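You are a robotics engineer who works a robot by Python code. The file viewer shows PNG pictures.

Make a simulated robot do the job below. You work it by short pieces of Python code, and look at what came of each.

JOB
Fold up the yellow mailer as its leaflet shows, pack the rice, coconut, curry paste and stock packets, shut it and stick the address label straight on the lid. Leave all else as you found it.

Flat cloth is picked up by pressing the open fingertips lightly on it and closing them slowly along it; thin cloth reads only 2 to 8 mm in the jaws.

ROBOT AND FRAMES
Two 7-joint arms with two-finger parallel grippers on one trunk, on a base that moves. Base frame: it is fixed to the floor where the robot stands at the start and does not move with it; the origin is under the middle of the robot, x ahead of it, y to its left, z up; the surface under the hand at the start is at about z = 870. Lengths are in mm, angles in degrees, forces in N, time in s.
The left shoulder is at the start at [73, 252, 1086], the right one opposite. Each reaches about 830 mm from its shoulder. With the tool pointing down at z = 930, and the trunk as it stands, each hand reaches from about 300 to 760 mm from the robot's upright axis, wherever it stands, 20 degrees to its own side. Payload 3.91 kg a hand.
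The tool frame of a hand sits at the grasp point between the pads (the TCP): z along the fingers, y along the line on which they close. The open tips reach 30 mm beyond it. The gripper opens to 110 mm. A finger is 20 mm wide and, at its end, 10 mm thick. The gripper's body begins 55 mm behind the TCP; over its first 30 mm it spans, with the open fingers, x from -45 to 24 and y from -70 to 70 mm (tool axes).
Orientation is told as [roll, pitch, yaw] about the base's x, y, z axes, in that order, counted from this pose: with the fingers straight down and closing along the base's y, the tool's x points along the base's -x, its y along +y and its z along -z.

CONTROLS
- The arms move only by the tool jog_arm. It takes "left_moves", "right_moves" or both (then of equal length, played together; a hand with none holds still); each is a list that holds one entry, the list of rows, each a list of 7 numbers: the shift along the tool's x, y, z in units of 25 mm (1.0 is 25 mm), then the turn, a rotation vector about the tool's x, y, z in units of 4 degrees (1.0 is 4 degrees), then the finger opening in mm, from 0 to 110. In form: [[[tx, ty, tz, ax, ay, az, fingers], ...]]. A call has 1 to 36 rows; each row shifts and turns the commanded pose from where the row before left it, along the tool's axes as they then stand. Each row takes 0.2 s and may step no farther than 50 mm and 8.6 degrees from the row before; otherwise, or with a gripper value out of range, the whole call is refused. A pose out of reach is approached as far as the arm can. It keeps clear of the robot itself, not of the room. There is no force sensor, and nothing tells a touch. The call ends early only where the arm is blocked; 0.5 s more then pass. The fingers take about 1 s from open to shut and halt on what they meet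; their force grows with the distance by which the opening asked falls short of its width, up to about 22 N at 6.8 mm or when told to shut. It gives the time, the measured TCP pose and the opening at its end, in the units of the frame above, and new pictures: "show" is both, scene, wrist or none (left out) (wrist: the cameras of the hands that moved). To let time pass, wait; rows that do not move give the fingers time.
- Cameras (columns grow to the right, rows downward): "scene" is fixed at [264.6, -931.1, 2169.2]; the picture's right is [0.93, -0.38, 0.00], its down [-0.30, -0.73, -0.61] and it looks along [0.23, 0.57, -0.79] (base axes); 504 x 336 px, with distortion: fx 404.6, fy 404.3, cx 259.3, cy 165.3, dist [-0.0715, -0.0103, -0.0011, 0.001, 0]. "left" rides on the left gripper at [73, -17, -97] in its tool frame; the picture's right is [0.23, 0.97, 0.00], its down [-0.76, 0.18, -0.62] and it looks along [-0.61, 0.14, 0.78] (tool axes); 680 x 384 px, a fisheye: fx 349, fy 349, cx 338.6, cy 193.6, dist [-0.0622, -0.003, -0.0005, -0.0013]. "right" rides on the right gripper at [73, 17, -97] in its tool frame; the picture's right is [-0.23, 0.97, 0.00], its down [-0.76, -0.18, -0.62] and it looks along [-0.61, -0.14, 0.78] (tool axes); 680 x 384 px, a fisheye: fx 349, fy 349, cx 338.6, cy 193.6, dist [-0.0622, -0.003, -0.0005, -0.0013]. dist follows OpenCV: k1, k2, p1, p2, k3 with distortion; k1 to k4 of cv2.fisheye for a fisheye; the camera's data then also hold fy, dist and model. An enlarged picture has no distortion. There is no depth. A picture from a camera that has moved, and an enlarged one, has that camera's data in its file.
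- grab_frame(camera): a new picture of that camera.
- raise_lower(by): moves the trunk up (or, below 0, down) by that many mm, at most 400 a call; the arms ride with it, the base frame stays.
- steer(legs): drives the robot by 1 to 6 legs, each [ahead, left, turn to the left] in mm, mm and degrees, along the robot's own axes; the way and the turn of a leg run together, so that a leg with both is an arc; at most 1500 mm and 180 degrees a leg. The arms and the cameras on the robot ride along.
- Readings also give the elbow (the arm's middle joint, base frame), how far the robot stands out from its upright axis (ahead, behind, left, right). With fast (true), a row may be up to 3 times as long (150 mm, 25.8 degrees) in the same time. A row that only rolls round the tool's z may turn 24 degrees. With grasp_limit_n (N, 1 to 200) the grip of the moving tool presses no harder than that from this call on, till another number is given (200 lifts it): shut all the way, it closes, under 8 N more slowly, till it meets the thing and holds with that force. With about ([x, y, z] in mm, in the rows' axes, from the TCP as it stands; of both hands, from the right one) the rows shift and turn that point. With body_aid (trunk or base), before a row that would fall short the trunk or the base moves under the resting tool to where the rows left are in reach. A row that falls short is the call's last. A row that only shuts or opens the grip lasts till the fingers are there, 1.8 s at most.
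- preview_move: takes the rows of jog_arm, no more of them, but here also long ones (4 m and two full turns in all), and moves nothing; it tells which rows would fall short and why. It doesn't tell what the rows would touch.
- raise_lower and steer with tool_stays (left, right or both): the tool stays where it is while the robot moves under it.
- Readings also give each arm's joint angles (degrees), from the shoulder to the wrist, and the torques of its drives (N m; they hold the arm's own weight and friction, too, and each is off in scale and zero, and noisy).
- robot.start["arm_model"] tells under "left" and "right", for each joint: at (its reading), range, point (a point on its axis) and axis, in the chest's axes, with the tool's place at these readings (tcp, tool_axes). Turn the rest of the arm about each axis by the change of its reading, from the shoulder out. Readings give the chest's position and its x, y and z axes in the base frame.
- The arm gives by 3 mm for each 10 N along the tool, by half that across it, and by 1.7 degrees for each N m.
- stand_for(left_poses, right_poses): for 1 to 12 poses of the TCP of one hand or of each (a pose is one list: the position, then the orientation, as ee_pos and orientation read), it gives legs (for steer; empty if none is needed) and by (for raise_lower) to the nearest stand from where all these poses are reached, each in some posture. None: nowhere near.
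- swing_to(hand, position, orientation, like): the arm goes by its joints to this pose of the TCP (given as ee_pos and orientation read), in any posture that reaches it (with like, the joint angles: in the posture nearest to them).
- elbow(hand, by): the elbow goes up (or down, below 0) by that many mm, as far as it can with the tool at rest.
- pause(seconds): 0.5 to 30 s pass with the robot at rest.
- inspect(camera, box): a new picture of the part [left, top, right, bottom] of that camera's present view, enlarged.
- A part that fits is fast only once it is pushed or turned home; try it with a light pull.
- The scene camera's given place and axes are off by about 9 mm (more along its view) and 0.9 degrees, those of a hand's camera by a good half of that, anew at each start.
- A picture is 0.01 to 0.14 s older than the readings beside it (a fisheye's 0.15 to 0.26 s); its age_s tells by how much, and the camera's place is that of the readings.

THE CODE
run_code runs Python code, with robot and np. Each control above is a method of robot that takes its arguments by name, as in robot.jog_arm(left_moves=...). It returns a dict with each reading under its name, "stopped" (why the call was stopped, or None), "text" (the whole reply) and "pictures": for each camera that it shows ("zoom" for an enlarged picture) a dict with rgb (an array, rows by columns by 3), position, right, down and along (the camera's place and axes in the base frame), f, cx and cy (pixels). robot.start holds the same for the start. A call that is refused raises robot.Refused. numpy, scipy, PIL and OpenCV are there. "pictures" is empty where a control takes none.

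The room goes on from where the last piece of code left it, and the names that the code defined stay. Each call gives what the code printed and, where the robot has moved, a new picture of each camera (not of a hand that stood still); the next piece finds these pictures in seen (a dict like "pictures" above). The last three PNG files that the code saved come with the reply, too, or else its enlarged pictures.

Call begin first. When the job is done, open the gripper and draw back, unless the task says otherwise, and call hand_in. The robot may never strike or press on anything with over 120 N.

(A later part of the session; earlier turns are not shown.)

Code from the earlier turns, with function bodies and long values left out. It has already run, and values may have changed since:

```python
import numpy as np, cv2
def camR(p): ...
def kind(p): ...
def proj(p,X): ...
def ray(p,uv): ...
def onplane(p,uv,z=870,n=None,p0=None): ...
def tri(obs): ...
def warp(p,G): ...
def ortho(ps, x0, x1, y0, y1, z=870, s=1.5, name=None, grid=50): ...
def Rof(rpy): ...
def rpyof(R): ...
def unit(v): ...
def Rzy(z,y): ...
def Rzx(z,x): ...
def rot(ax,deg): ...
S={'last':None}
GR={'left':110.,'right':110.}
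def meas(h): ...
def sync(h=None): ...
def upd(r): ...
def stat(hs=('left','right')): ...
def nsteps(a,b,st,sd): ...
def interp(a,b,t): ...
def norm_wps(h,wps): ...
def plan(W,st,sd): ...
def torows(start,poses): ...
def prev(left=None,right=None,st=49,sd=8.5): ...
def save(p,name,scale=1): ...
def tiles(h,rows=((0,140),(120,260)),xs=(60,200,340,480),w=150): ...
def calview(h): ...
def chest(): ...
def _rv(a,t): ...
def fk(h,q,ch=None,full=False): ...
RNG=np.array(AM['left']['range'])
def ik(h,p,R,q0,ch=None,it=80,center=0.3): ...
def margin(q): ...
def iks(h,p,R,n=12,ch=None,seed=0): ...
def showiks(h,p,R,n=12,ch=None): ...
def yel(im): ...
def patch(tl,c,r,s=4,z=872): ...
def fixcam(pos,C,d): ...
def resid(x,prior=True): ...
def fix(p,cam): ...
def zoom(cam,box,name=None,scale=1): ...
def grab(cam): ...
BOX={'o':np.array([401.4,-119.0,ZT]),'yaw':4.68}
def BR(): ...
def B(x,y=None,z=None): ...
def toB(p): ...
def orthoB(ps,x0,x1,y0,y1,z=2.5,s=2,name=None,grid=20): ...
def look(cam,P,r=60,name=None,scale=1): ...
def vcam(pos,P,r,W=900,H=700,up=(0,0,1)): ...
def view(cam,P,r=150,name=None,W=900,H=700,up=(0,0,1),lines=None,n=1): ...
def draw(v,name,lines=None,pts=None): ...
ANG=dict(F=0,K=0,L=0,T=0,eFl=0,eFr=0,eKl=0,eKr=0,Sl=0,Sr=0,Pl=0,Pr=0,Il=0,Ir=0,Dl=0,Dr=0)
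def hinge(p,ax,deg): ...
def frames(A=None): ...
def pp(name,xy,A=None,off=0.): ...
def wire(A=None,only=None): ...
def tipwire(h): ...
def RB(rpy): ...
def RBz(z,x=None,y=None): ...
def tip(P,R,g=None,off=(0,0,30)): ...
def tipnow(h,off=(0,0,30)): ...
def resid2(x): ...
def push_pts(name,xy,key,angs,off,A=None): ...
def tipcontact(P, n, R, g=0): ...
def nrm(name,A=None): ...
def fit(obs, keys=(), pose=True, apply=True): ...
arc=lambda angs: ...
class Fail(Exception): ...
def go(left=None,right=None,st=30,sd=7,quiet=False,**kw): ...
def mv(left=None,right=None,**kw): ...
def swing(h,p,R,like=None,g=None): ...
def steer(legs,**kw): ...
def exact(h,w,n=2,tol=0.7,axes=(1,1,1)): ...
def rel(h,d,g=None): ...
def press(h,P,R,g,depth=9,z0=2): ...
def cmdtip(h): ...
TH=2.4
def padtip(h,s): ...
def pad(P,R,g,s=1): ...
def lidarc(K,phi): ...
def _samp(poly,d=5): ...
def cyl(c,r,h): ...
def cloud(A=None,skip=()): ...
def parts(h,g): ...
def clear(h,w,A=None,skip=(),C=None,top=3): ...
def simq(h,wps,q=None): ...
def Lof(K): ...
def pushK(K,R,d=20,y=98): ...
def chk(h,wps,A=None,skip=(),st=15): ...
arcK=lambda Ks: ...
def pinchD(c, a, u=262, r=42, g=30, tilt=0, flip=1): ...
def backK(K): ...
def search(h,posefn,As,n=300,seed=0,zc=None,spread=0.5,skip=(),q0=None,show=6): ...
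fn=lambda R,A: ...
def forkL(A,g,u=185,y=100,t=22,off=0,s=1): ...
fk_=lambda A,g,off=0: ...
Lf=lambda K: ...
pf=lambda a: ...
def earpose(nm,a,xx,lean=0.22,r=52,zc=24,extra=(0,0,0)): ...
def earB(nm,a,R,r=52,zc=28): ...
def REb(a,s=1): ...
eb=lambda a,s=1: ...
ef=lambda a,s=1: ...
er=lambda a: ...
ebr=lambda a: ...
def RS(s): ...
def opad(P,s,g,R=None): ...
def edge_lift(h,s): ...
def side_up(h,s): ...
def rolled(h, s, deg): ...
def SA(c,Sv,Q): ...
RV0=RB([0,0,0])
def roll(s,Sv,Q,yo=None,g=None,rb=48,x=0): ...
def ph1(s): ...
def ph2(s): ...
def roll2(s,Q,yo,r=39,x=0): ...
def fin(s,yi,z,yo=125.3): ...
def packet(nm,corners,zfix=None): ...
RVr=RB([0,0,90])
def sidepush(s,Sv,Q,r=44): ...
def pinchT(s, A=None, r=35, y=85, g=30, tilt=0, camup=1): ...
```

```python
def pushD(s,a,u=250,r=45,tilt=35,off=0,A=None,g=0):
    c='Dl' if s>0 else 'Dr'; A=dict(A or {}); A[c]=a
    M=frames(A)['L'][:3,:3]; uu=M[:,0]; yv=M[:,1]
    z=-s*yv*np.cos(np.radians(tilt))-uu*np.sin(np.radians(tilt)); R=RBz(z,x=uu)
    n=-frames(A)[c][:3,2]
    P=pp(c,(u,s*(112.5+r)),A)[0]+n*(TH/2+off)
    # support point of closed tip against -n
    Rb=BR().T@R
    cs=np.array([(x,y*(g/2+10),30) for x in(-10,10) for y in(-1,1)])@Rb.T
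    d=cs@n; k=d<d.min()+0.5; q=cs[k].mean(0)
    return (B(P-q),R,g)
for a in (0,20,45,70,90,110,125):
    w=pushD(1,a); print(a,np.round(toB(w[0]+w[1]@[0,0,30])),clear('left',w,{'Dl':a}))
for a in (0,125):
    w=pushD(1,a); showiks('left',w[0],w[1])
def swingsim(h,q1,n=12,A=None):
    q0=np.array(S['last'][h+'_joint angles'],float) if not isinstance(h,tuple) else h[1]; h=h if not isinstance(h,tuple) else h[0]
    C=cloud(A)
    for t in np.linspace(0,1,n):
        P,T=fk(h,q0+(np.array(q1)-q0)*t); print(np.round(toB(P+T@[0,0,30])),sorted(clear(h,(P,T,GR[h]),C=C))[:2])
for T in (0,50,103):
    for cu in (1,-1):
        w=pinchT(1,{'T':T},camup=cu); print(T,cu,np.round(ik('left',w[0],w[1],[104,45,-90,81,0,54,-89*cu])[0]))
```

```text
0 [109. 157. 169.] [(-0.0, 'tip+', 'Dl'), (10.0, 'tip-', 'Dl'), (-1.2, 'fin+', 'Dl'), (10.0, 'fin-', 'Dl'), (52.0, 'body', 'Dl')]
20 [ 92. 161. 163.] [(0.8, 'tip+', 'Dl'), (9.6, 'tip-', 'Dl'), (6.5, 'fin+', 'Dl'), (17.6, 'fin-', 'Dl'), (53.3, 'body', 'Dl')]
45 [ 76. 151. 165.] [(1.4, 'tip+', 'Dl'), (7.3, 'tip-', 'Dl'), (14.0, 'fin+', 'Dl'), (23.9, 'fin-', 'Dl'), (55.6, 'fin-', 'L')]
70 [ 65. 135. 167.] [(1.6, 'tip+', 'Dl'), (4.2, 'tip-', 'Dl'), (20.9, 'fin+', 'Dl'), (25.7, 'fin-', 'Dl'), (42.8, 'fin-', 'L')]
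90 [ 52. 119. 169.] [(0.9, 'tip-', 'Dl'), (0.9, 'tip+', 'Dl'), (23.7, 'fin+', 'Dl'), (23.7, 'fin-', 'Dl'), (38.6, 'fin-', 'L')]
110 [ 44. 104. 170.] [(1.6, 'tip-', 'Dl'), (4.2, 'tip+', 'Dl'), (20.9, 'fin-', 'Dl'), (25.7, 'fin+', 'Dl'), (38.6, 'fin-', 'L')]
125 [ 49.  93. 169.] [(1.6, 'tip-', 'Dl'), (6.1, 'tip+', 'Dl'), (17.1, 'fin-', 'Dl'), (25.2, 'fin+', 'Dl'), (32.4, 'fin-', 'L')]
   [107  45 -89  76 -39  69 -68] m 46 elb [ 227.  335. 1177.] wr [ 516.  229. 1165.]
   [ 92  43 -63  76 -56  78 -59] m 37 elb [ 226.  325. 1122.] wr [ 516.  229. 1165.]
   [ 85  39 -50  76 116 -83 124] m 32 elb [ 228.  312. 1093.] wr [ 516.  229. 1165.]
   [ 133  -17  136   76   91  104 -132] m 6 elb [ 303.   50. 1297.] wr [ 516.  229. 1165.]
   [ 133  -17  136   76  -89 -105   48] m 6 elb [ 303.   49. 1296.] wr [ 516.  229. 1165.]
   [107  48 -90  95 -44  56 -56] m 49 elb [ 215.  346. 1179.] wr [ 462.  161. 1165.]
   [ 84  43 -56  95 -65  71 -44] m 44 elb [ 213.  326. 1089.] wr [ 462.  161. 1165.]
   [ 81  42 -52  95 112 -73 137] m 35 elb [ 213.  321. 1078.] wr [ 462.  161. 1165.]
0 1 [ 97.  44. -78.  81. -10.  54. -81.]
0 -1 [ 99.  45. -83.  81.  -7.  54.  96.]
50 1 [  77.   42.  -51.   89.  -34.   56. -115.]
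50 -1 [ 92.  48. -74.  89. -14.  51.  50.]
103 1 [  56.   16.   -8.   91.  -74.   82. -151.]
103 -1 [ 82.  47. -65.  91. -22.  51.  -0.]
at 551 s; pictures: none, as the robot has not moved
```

```python
mv(left=[tip((-20,70,150),RV0,30),tip((-30,300,190),RV0,30)],right=[tip((-20,-60,150),RVr,30),tip((-30,-300,190),RVr,30)])
wr=pinchT(-1,tilt=10); wr0=tip((-10,-290,270),wr[1],30)
qr,e=ik('right',wr0[0],wr0[1],[104,45,-90,82,0,52,-89]); print(np.round(qr),e); swingsim('right',qr,8)
wl=pushD(1,0); wl0=tip((-10,290,230),wl[1],30)
ql,e=ik('left',wl0[0],wl0[1],[107,45,-89,76,-39,69,-68]); print(np.round(ql),e); swingsim('left',ql,8)
v4=view('scene',B((0,0,80)),260,'a.png',lines=wire())
```

```text
left [ 361.3  177.9 1089.2] [0.0, 0.2, 4.1] g 29.8 err [-1.9 -1.9 -1.5] 0.2 J [129, 61, -100, 115, 102, -93, 53] elb [140, 393, 1256]
right [ 405.6 -415.6 1089.6] [0.0, 0.1, 94.2] g 30.2 err [-1.6  3.  -1.1] 0.1 J [122, 61, -91, 116, 100, -97, -34] elb [228, -665, 1240]
[ 97.  77. -79.  95. -13.  73. -80.] 3.087871054034966e-13
[ -31. -299.  189.] [(139.3, 'body', 'Dr'), (152.1, 'fin-', 'Dr')]
[  76. -286.  202.] [(100.4, 'tip-', 'Dr'), (106.5, 'tip+', 'Dr')]
[ 159. -290.  254.] [(117.7, 'tip+', 'Dr'), (123.7, 'fin+', 'Dr')]
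[ 195. -295.  321.] [(158.6, 'body', 'Dr'), (163.1, 'block', 'Dr')]
[ 183. -287.  371.] [(182.4, 'block', 'Dr'), (187.1, 'body', 'Dr')]
[ 135. -272.  380.] [(184.5, 'tip-', 'T'), (187.3, 'tip+', 'T')]
[  67. -266.  341.] [(155.1, 'tip+', 'Dr'), (167.5, 'tip-', 'Dr')]
[ -10. -290.  270.] [(155.2, 'tip+', 'Dr'), (177.3, 'fin+', 'Dr')]
[105.  73. -80.  95. -38.  80. -66.] 3.4134578984842134e-13
[-31. 298. 187.] [(141.5, 'body', 'Dl'), (152.6, 'block', 'Dl')]
[ 90. 287. 213.] [(86.6, 'tip-', 'Dl'), (98.8, 'fin-', 'Dl')]
[172. 284. 287.] [(127.7, 'tip-', 'Dl'), (129.1, 'body', 'Dl')]
[195. 271. 367.] [(156.3, 'body', 'Dl'), (161.0, 'body', 'T')]
[166. 245. 411.] [(167.2, 'body', 'Dl'), (171.1, 'tip-', 'T')]
[109. 222. 393.] [(144.0, 'tip-', 'T'), (159.5, 'tip+', 'T')]
[ 48. 231. 321.] [(124.2, 'tip-', 'Dl'), (139.6, 'tip-', 'T')]
[-10. 290. 230.] [(142.0, 'tip-', 'Dl'), (162.2, 'fin-', 'Dl')]
at 555 s; pictures: scene, right, left, a.png
```

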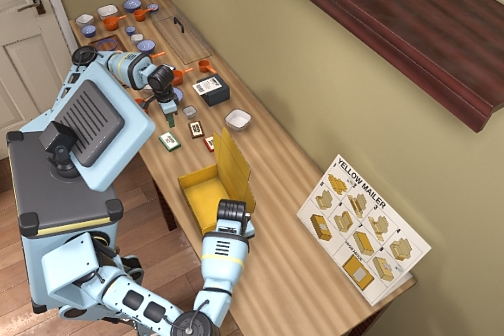

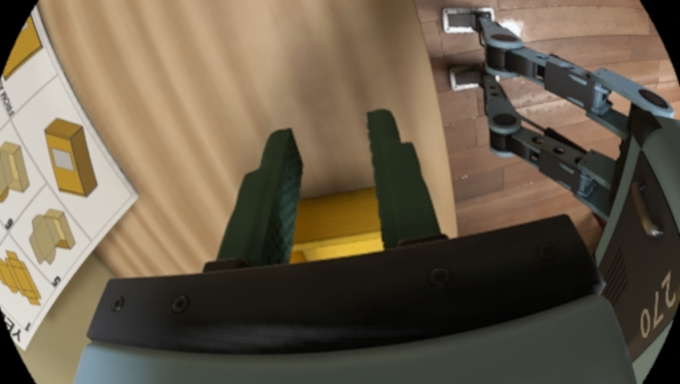

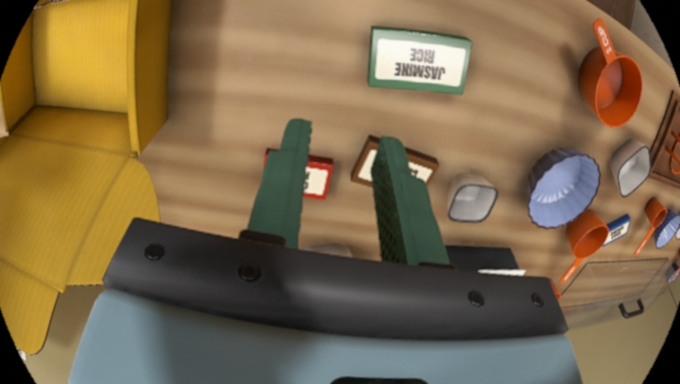

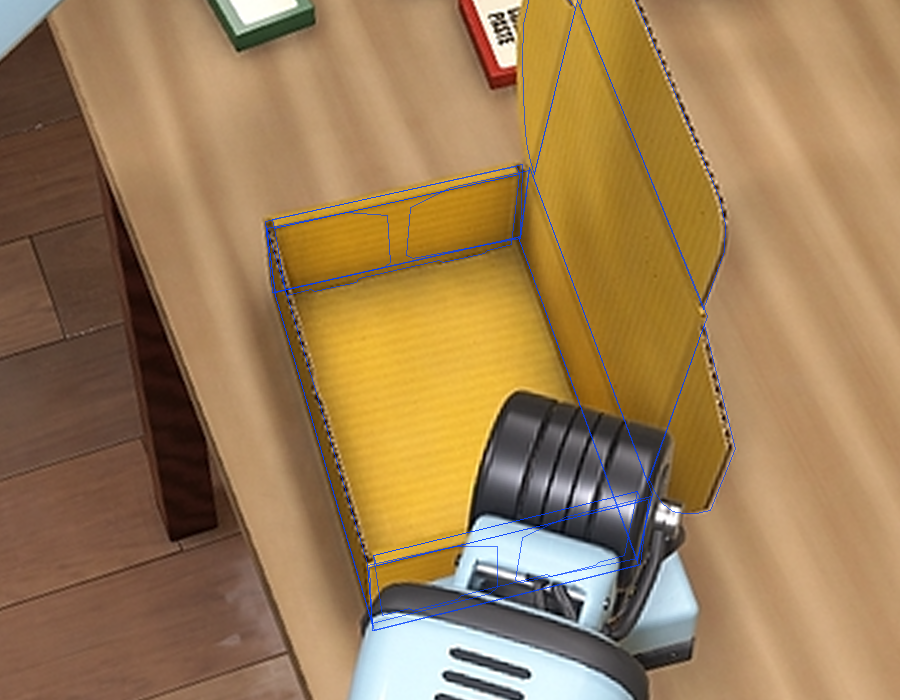

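```python
mv(left=[tip((-70,300,220),RV0,30)],right=[tip((-80,-300,220),RVr,30)])
wr0=tip((-60,-290,280),wr[1],30); qr,e=ik('right',wr0[0],wr0[1],[104,45,-90,82,0,52,-89])
wl0=tip((-50,290,250),wl[1],30); ql,e=ik('left',wl0[0],wl0[1],[107,45,-89,76,-39,69,-68])
swing('right',wr0[0],wr0[1],qr); swing('left',wl0[0],wl0[1],ql)
mv(right=[tip((60,-250,265),wr[1],30)],left=[tip((60,260,230),wl[1],30)])
upd(robot.pause(seconds=0.5))
va=view('right',B((90,0,190)),200,'a.png',lines=wire())
vb=view('left',B((60,0,130)),220,'b.png',lines=wire())
```

```text
left [ 320.5  176.1 1119.8] [-0.1, 0.1, 4.1] g 29.8 err [-2.8 -0.8 -0.9] 0.2 J [136, 65, -96, 122, 108, -98, 57] elb [120, 404, 1259]
right [ 355.8 -423.4 1121.2] [-0.2, 0.3, 94.1] g 30.2 err [-1.5 -1.2  0.5] 0.4 J [128, 66, -87, 125, 107, -102, -29] elb [205, -682, 1240]
right [ 380.1 -439.5 1156.6] [-39.1, 77.3, -124.1] g 30.2 err [0.7 0.7 0.7] 0.1 J [103, 86, -82, 106, -11, 72, -78] elb [105, -724, 1188]
left [ 344.3  193.8 1136.3] [13.5, 54.4, 105.2] g 29.8 err [-0.3  0.7 -1.4] 0.2 J [106, 80, -74, 105, -36, 80, -61] elb [54, 428, 1188]
left [ 458.   171.2 1116.9] [13.7, 54.4, 105.3] g 29.8 err [ 1.5 -0.  -0.8] 0.2 J [105, 59, -74, 81, -41, 83, -64] elb [161, 390, 1176]
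right [ 495.5 -394.  1139.1] [-39.3, 77.3, -124.1] g 30.2 err [-0.7 -2.5 -1.8] 0.3 J [105, 64, -84, 84, -13, 72, -79] elb [220, -674, 1171]
at 568 s; pictures: scene, right, left, a.png, b.png
```

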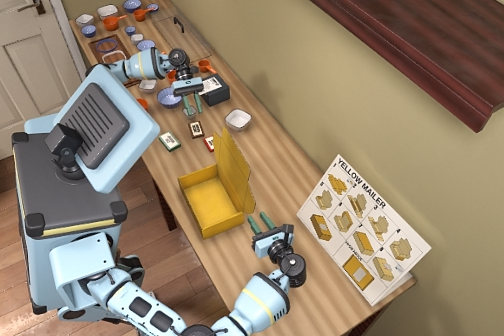

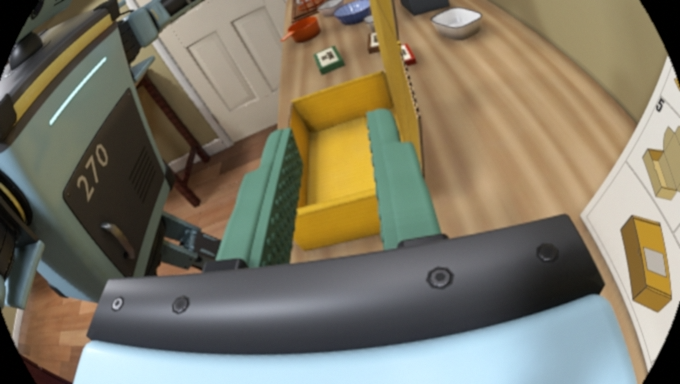

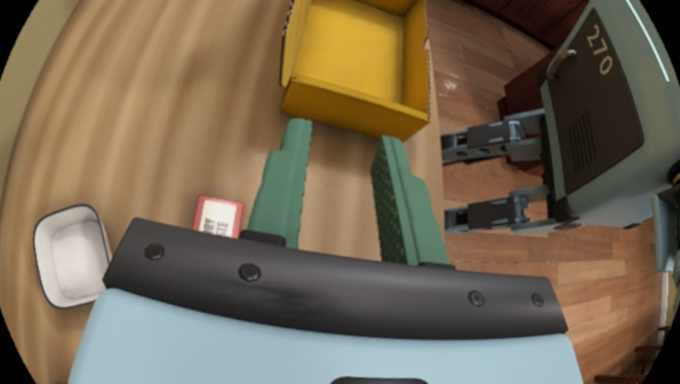

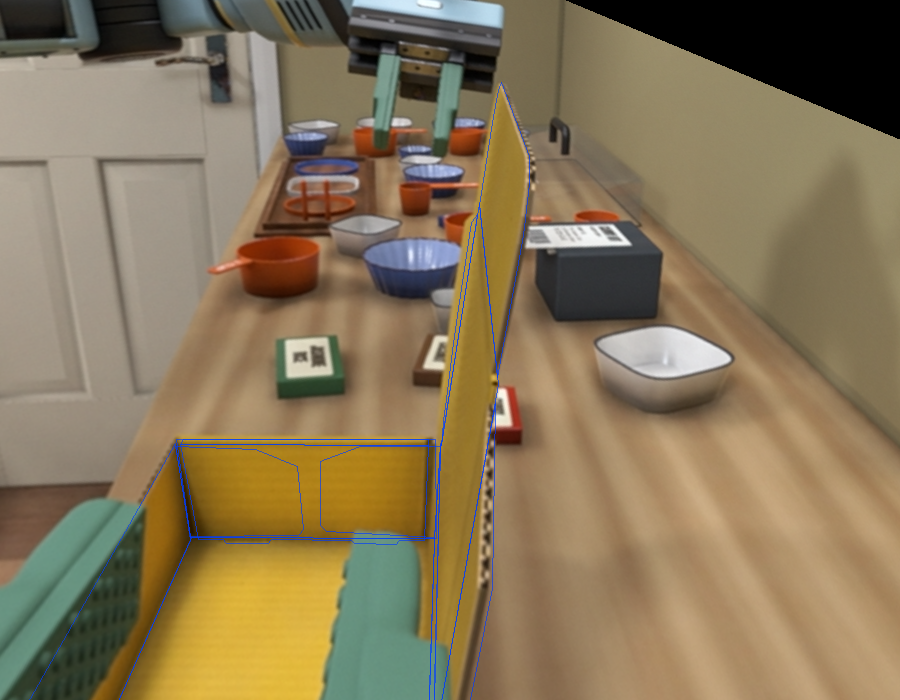

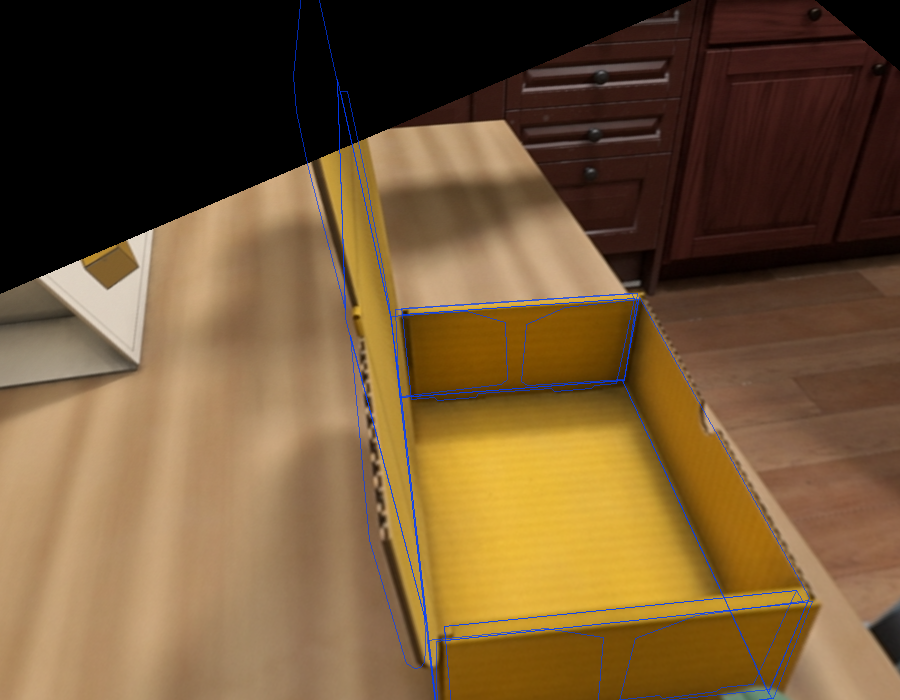

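```python
wr=pinchT(-1,r=33,y=70,tilt=10,g=36); wa=pinchT(-1,r=33,y=200,tilt=10,g=36); wb=pinchT(-1,r=33,y=125,tilt=10,g=36)
print(chk('right',[wa,wb,wr]))
mv(right=[wa,wb]); exact('right',wb)
va=view('right',B(pp('T',(335,-107))[0]),90,'a.png',lines=wire())
mv(right=[wr]); exact('right',wr)
vb=view('right',B(pp('T',(335,-60))[0]),90,'b.png',lines=wire())
```

```text
chk right 14 [(16.8, 'fin+', 'T', 13), (16.8, 'fin-', 'T', 13), (16.8, 'tip+', 'T', 11), (16.8, 'tip-', 'T', 11), (25.7, 'block', 'Dr', 13), (31.2, 'fin-', 'L', 13)]
16.8
right [ 533.7 -264.3 1135.6] [-39.5, 77.3, -124.6] g 36.3 err [-3.3 -1.1 -0.5] 0.1 J [104, 48, -83, 81, -17, 60, -75] elb [287, -610, 1166]
right tip [ 111.45 -123.51  261.1 ] err [1.21 1.57 0.81]
right [ 530.3 -209.8 1134.7] [-39.4, 77.3, -124.6] g 36.3 err [-2.7 -1.5 -1.4] 0.2 J [106, 43, -85, 83, -17, 52, -73] elb [308, -586, 1166]
right tip [109.8  -68.04 261.  ] err [-0.46  1.92  0.71]
at 573 s; pictures: scene, right, a.png, b.png
```

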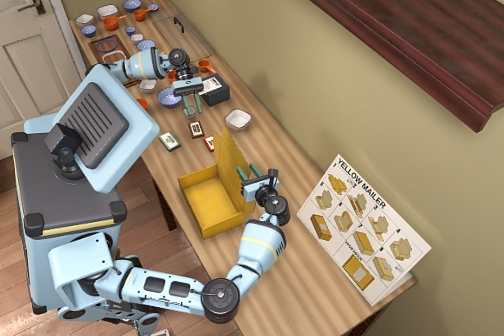

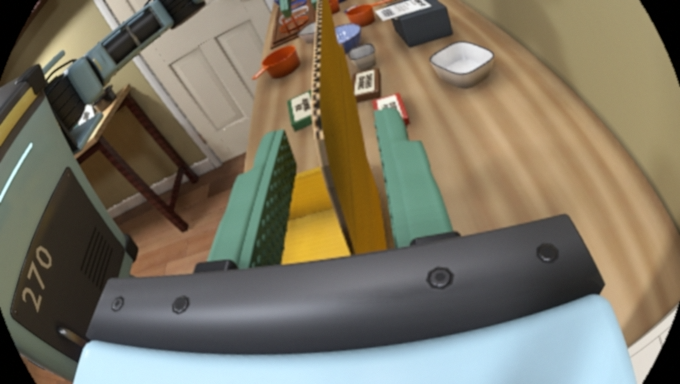

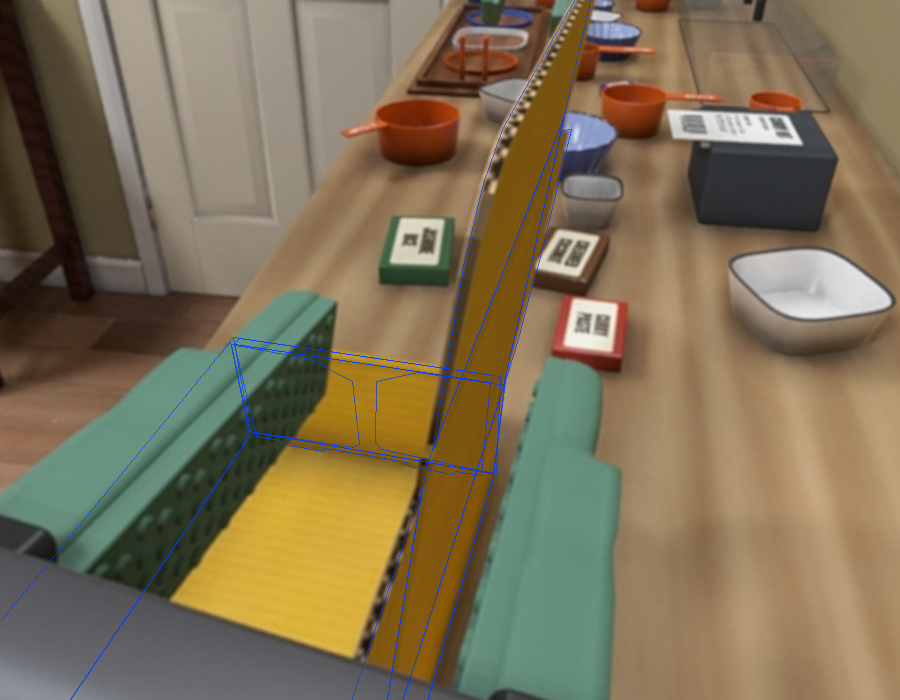

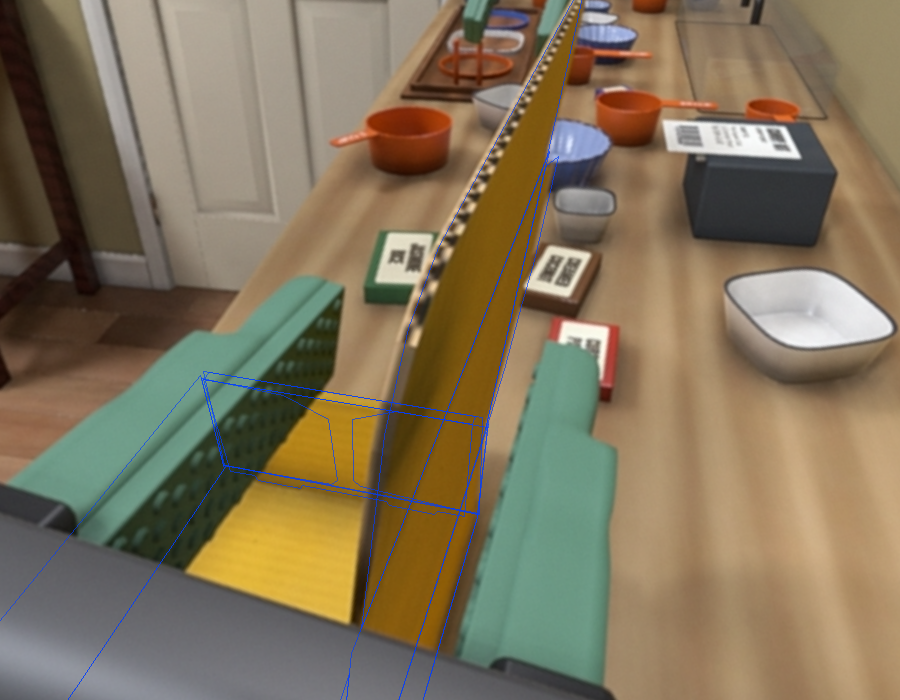

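```python
go(right=[(None,None,20),(None,None,12),(None,None,6),(None,None,0),(None,None,0)])
w0=pushD(1,0,off=16); w1=(w0[0]+BR()@[0,70,40],w0[1],0)
print(chk('left',[w1,w0]))
mv(left=[w1,w0]); exact('left',w0)
va=view('left',B(pp('Dl',(250,150))[0]),90,'a.png',lines=wire())
mv(left=[pushD(1,a) for a in (0,9,18,27,36,45)],st=10)
ANG['Dl']=45
vb=view('left',B(pp('Dl',(250,150))[0]),110,'b.png',lines=wire())
v4=view('scene',B((30,0,120)),260,'c.png',lines=wire())
```

```text
right [ 533.3 -208.  1136.5] [-39.6, 77.1, -124.9] g 2.3 err [-1.3 -0.6  0.6] 0.3 J [106, 43, -85, 82, -17, 53, -73] elb [307, -581, 1167]
chk left 12 [(10.9, 'fin+', 'Dl', 11), (13.0, 'tip+', 'Dl', 9), (23.0, 'tip-', 'Dl', 9), (24.9, 'fin-', 'Dl', 11), (52.0, 'body', 'Dl', 11), (63.1, 'fin+', 'L', 11)]
10.9
left [ 526.6   75.9 1055.1] [14.1, 54.3, 105.6] g 0.0 err [-1.7  2.2  0.5] 0.2 J [100, 42, -76, 70, -47, 76, -65] elb [239, 321, 1148]
left tip [124.71 157.52 167.22] err [0.3  0.08 0.33]
left [ 480.    64.3 1052.9] [14.1, 54.3, 105.7] g 0.0 err [-0.1  0.7 -0.3] 0.2 J [99, 49, -77, 86, -47, 68, -60] elb [202, 353, 1146]
at 580 s; pictures: scene, right, left, a.png, b.png, c.png
```

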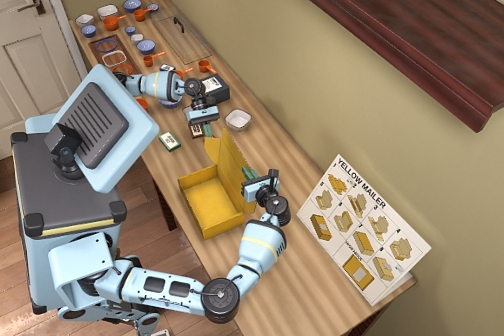

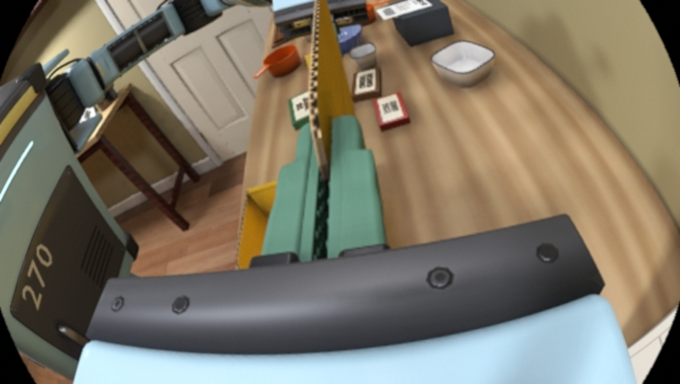

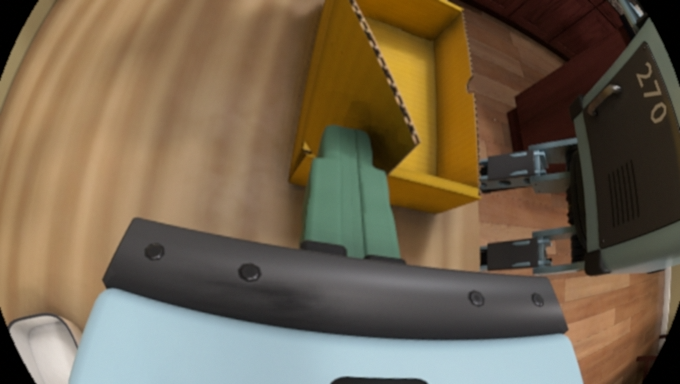

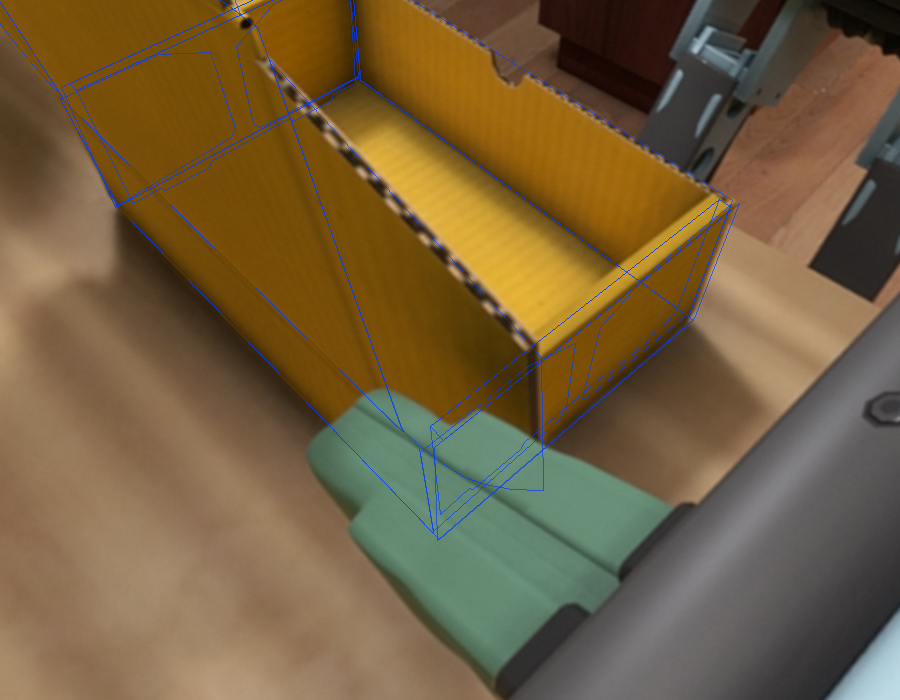

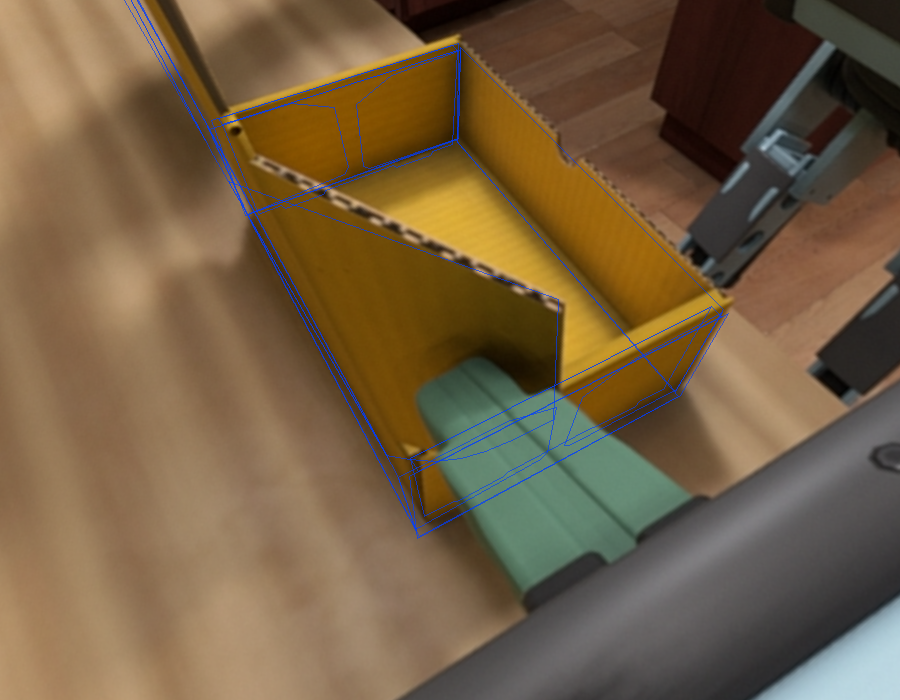

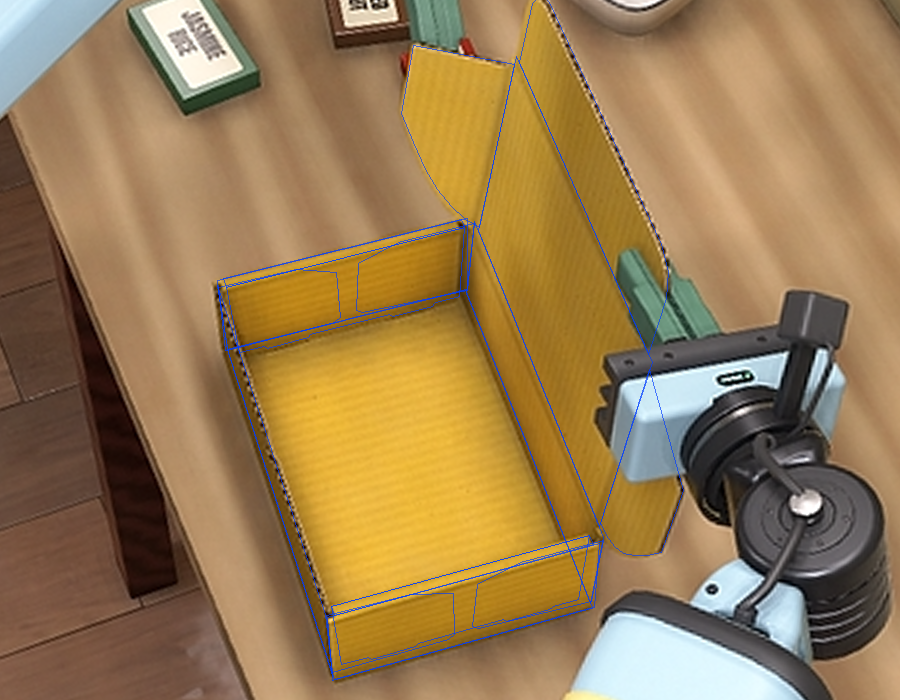

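```python
mv(left=[pushD(1,a) for a in (55,65,75,85,95,105,113,120)],st=10)
upd(robot.pause(seconds=1.5))
print(tipnow('left'))
vh=view('scene',B((60,60,150)),160,'c.png',lines=wire({'Dl':120}))
mv(left=[pushD(1,a) for a in (110,100,90,80)]+[pushD(1,80,off=25)],st=10)
upd(robot.pause(seconds=2))
ANG['Dl']=88
vb=view('left',B(pp('Dl',(250,150))[0]),110,'b.png',lines=wire())
v4=view('scene',B((60,60,150)),160,'a.png',lines=wire())
```

```text
left [ 455.8    8.2 1057.4] [14.1, 54.2, 105.8] g 0.0 err [0.  0.7 0.3] 0.2 J [100, 48, -80, 95, -50, 60, -52] elb [210, 344, 1152]
[ 47.37  97.25 169.69]
left [ 472.5   64.4 1054.8] [14.3, 54.3, 105.8] g 0.0 err [1.2 0.5 0.4] 0.3 J [99, 51, -77, 88, -47, 68, -59] elb [202, 358, 1150]
at 588 s; pictures: scene, left, c.png, b.png, a.png
```

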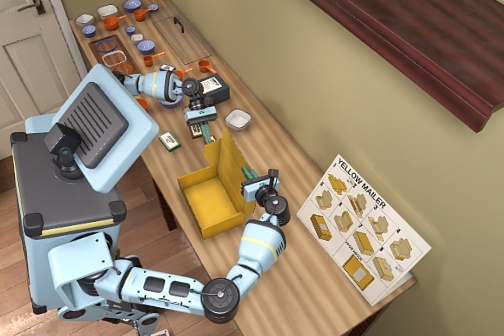

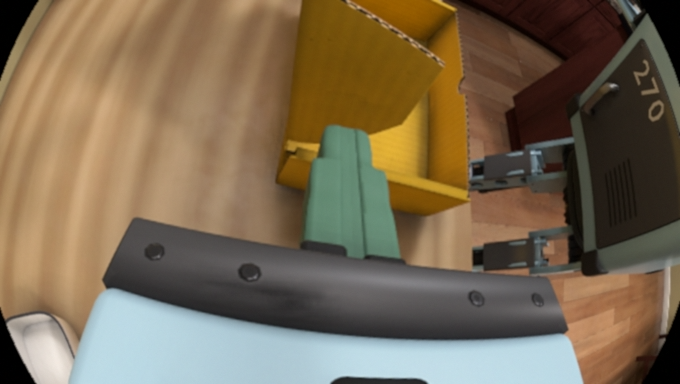

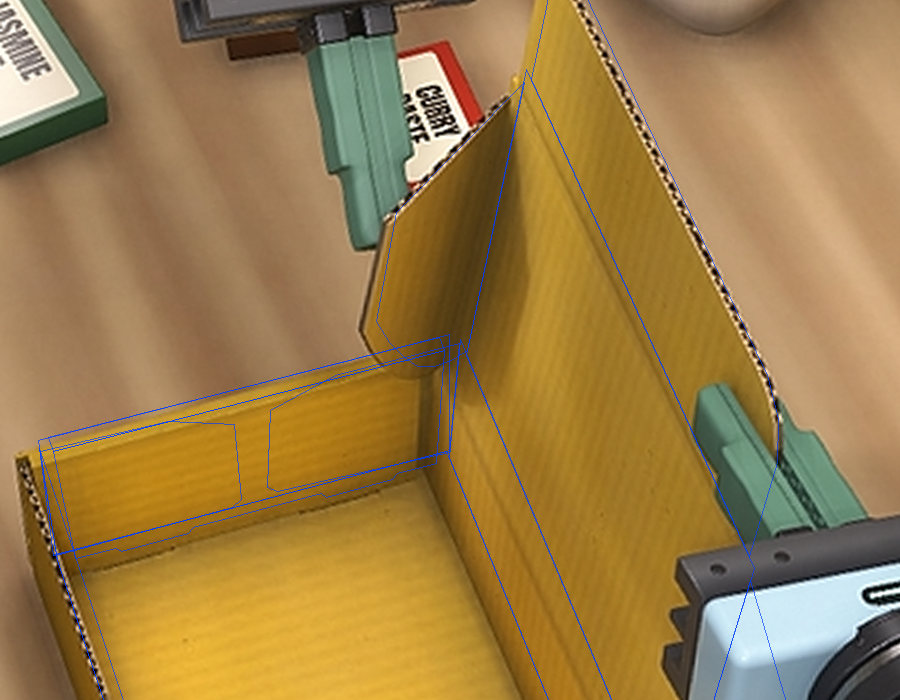

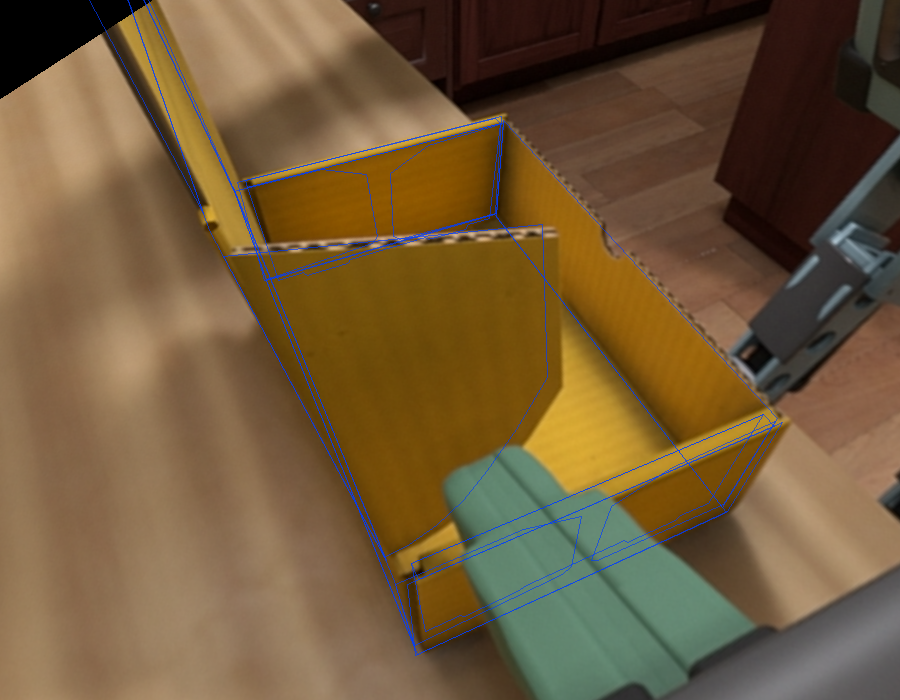

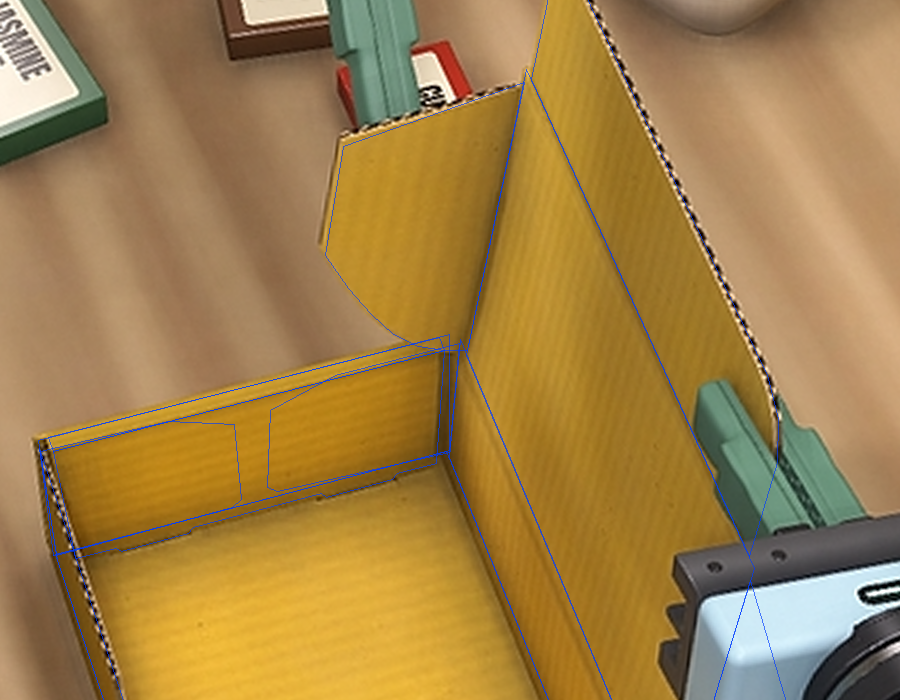

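```python
fit([(v4,(341,136),'Dl',(279,176)),(v4,(321,243),'Dl',(221,176)),(v4,(524,82),'Dl',(301,112.5)),(v4,(38,441),'Sl',(-80.5,197)),(vb,(557,231),'Dl',(279,176)),(vb,(230,251),'Dl',(301,112.5))],keys=['Dl','L'],apply=False)
mv(left=[pushD(1,a) for a in (85,95,105,113,120,126)],st=10)
upd(robot.pause(seconds=1.5))
mv(left=[pushD(1,a) for a in (118,110,100,90,80)]+[pushD(1,80,off=25)],st=10)
upd(robot.pause(seconds=2))
ANG['Dl']=90
vb=view('left',B(pp('Dl',(250,150))[0]),110,'b.png',lines=wire())
v4=view('scene',B((60,60,150)),160,'a.png',lines=wire())
```

```text
pose [ 413.48 -117.71  870.7 ] 3.97 d [-1.64 -0.55 -0.23] {'Dl': 83.7, 'L': -4.5} res [0.6 0.9 0.6 0.5 1.  0.4]
left [ 458.7    4.  1056.4] [14.2, 54.2, 105.6] g 0.0 err [ 0.2  0.3 -0.4] 0.3 J [100, 47, -79, 94, -51, 60, -52] elb [217, 344, 1150]
left [ 470.2   63.8 1055.7] [14.1, 54.3, 105.8] g 0.0 err [-1.1 -0.1  1.3] 0.2 J [98, 51, -76, 88, -48, 68, -59] elb [198, 358, 1147]
at 596 s; pictures: scene, b.png, a.png
```

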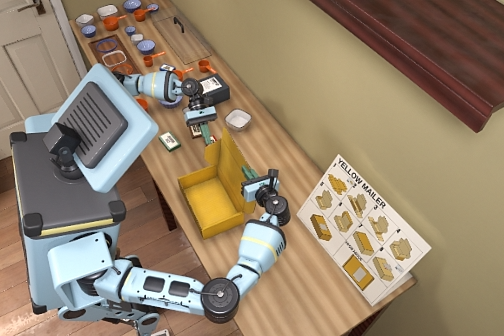

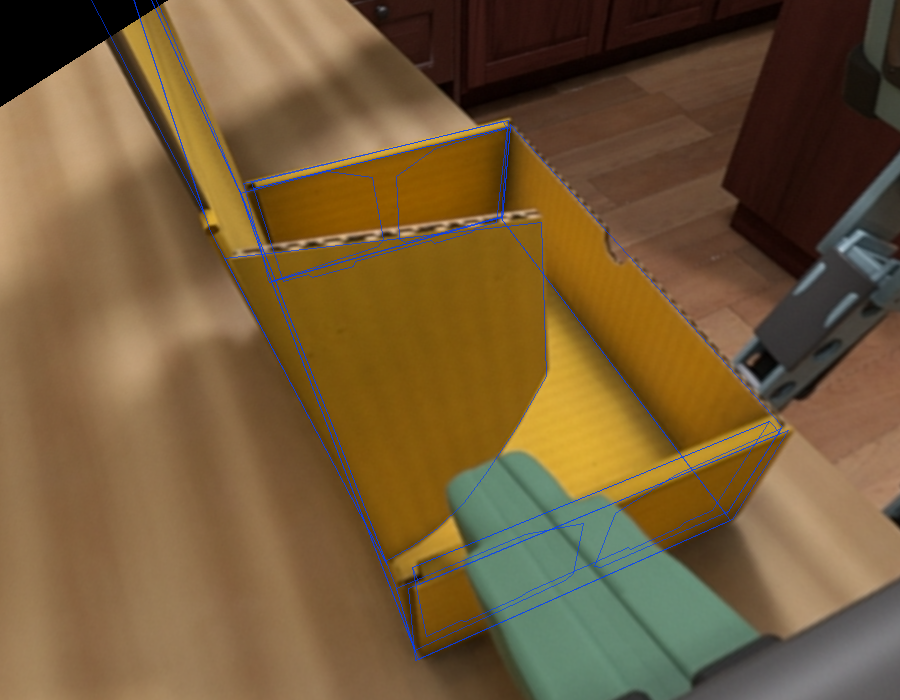

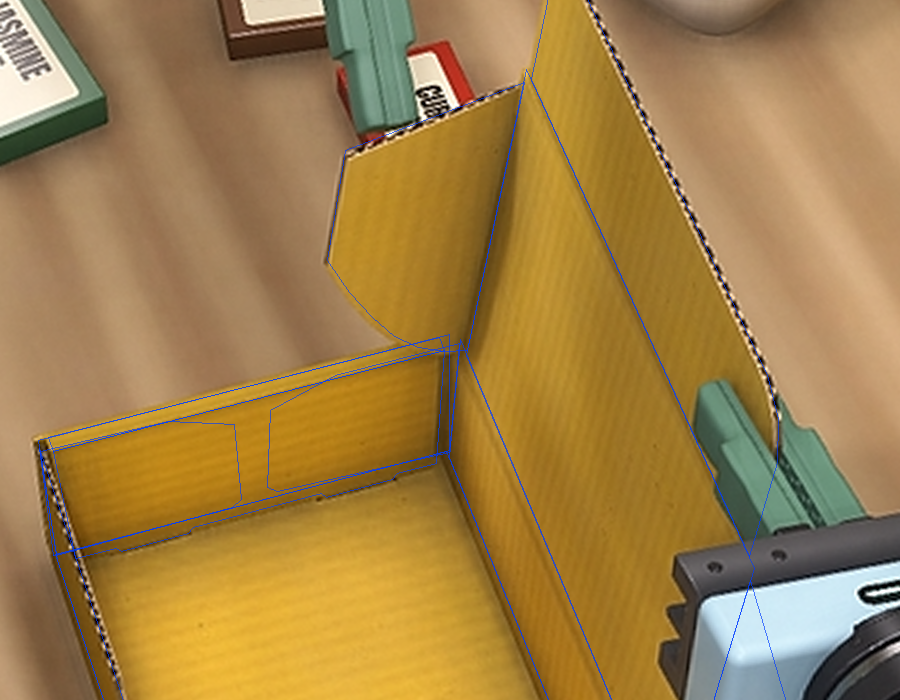

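```python
wl=pinchT(1,r=35,y=70,tilt=0,g=36,camup=-1); wa=pinchT(1,r=35,y=220,tilt=0,g=0,camup=1)
print(chk('left',[rel('left',[0,70,40]),wa]))
mv(left=[rel('left',[0,70,40]),wa])
q0=np.array(S['last']['left_joint angles'])
for sg in (1,-1): print(sg,np.round(ik('left',wa[0],wa[1]@rot((0,0,1),sg*60),q0,it=20)[0]))
sg=1 if ik('left',wa[0],wa[1]@rot((0,0,1),60),q0,it=20)[0][6]>q0[6] else -1
mv(left=[(None,wa[1]@rot((0,0,1),sg*a),36) for a in (60,120,180)])
wb=pinchT(1,r=35,y=125,g=36,camup=-1)
print(chk('left',[wb,wl]))
mv(left=[wb]); exact('left',wb)
vb=view('left',B(pp('T',(335,107))[0]),90,'b.png',lines=wire())
```

```text
chk left 12 [(44.1, 'tip+', 'Dl', 0), (44.1, 'tip-', 'Dl', 0), (67.8, 'fin+', 'Dl', 0), (67.8, 'fin-', 'Dl', 0), (69.8, 'fin-', 'L', 0), (74.3, 'fin+', 'L', 0)]
44.1
left [ 509.3  140.6 1131.6] [90.8, 82.2, -175.1] g 0.0 err [ 2.4  0.3 -1.3] 0.2 J [89, 51, -62, 71, -18, 75, -77] elb [188, 363, 1112]
1 [  80.   47.  -46.   71.  -29.   78. -130.]
-1 [ 96.  53. -74.  71. -10.  74. -22.]
left [ 508.1  139.4 1132.7] [-90.8, -81.5, 5.1] g 36.2 err [ 1.2 -0.9 -0.2] 0.5 J [111, 54, -100, 71, 7, 73, 88] elb [193, 369, 1184]
chk left 11 [(16.8, 'fin+', 'T', 10), (16.8, 'fin-', 'T', 10), (16.8, 'tip+', 'T', 8), (16.8, 'tip-', 'T', 8), (28.4, 'fin+', 'L', 9), (28.4, 'fin-', 'L', 9)]
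16.8
left [ 516.4   44.  1133.6] [-90.6, -81.7, 4.9] g 36.2 err [ 2.5 -1.5  0.7] 0.3 J [110, 47, -100, 79, 8, 60, 87] elb [216, 346, 1186]
left tip [110.15 124.61 262.25] err [-0.27 -0.41 -0.01]
at 607 s; pictures: scene, left, b.png
```

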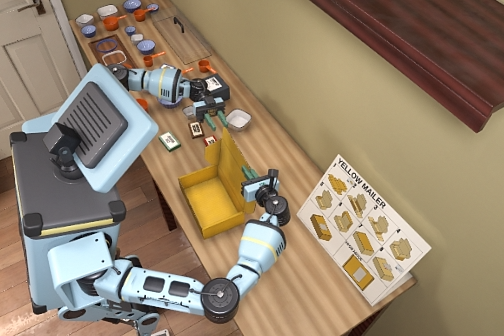

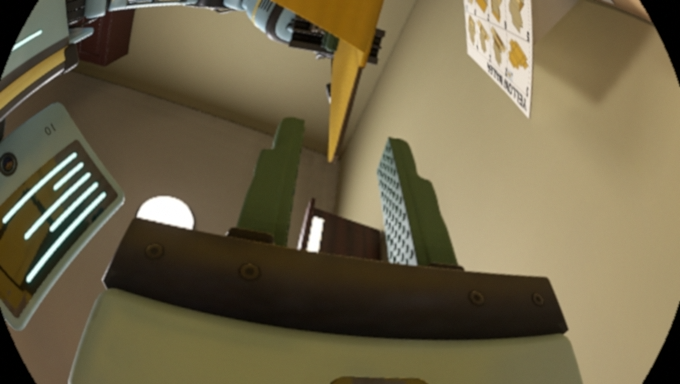

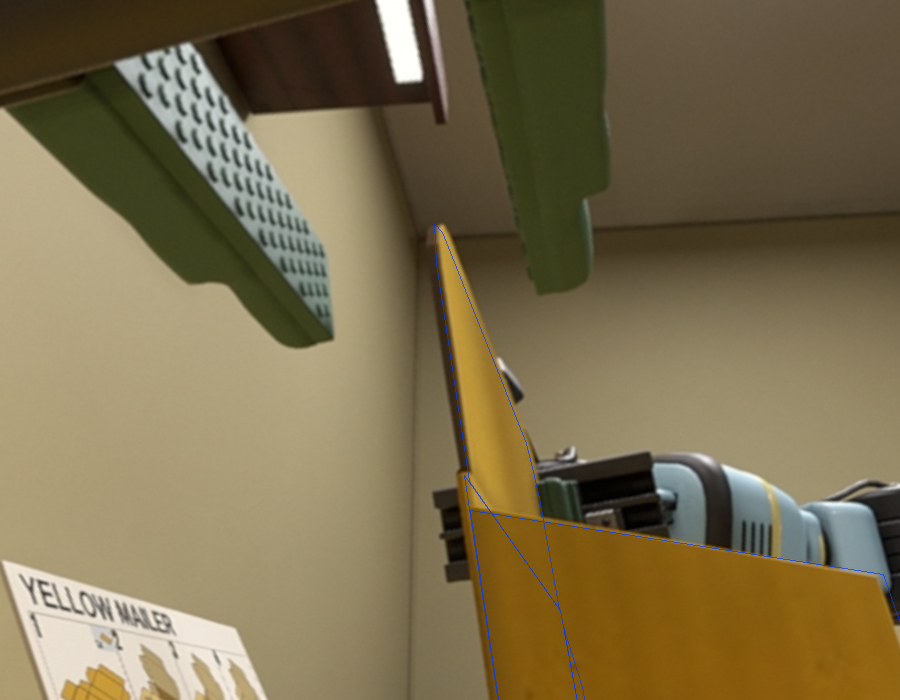

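```python
mv(left=[wl]); exact('left',wl)
GR['right']=3; go(right=[(None,None,10),(None,None,20),(None,None,36)])
go(left=[(None,None,20),(None,None,12),(None,None,6),(None,None,0),(None,None,0)])
w0=pushD(-1,0,off=16); w1=(w0[0]+BR()@[0,-75,45],w0[1],0); wa=pinchT(-1,r=33,y=200,tilt=10,g=36)
print(chk('right',[wa,w1,w0]))
mv(right=[wa,w1,w0]); exact('right',w0)
va=view('right',B(pp('Dr',(250,-150))[0]),110,'a.png',lines=wire())
```

```text
left [ 519.1  -11.5 1134.6] [-90.7, -81.8, 5.0] g 36.2 err [ 1.2 -2.2  1.7] 0.2 J [110, 42, -98, 81, 8, 52, 87] elb [239, 326, 1182]
left tip [109.64  70.51 262.25] err [-0.9   0.44 -0.01]
right [ 533.7 -208.1 1136.5] [-39.7, 77.3, -124.9] g 36.6 err [-0.9 -0.7  0.6] 0.2 J [105, 42, -85, 82, -17, 53, -74] elb [308, -583, 1167]
left [ 517.    -8.9 1133.1] [-90.8, -81.9, 4.9] g 2.4 err [ 0.1 -0.1  2.4] 0.2 J [109, 43, -98, 81, 8, 52, 86] elb [237, 326, 1182]
chk right 20 [(12.0, 'fin-', 'Dr', 19), (13.9, 'tip-', 'Dr', 17), (15.3, 'tip-', 'T', 0), (15.8, 'fin-', 'T', 0), (18.1, 'tip+', 'T', 1), (18.7, 'fin+', 'T', 0)]
12.0
right [ 555.4 -290.4 1057.4] [-13.9, 54.2, -97.3] g 0.2 err [ 0.4 -0.9  2.8] 0.2 J [110, 43, -94, 72, -35, 69, -70] elb [307, -585, 1188]
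right tip [ 125.13 -156.08  165.97] err [ 0.53  1.45 -0.87]
at 616 s; pictures: scene, right, left, a.png
```

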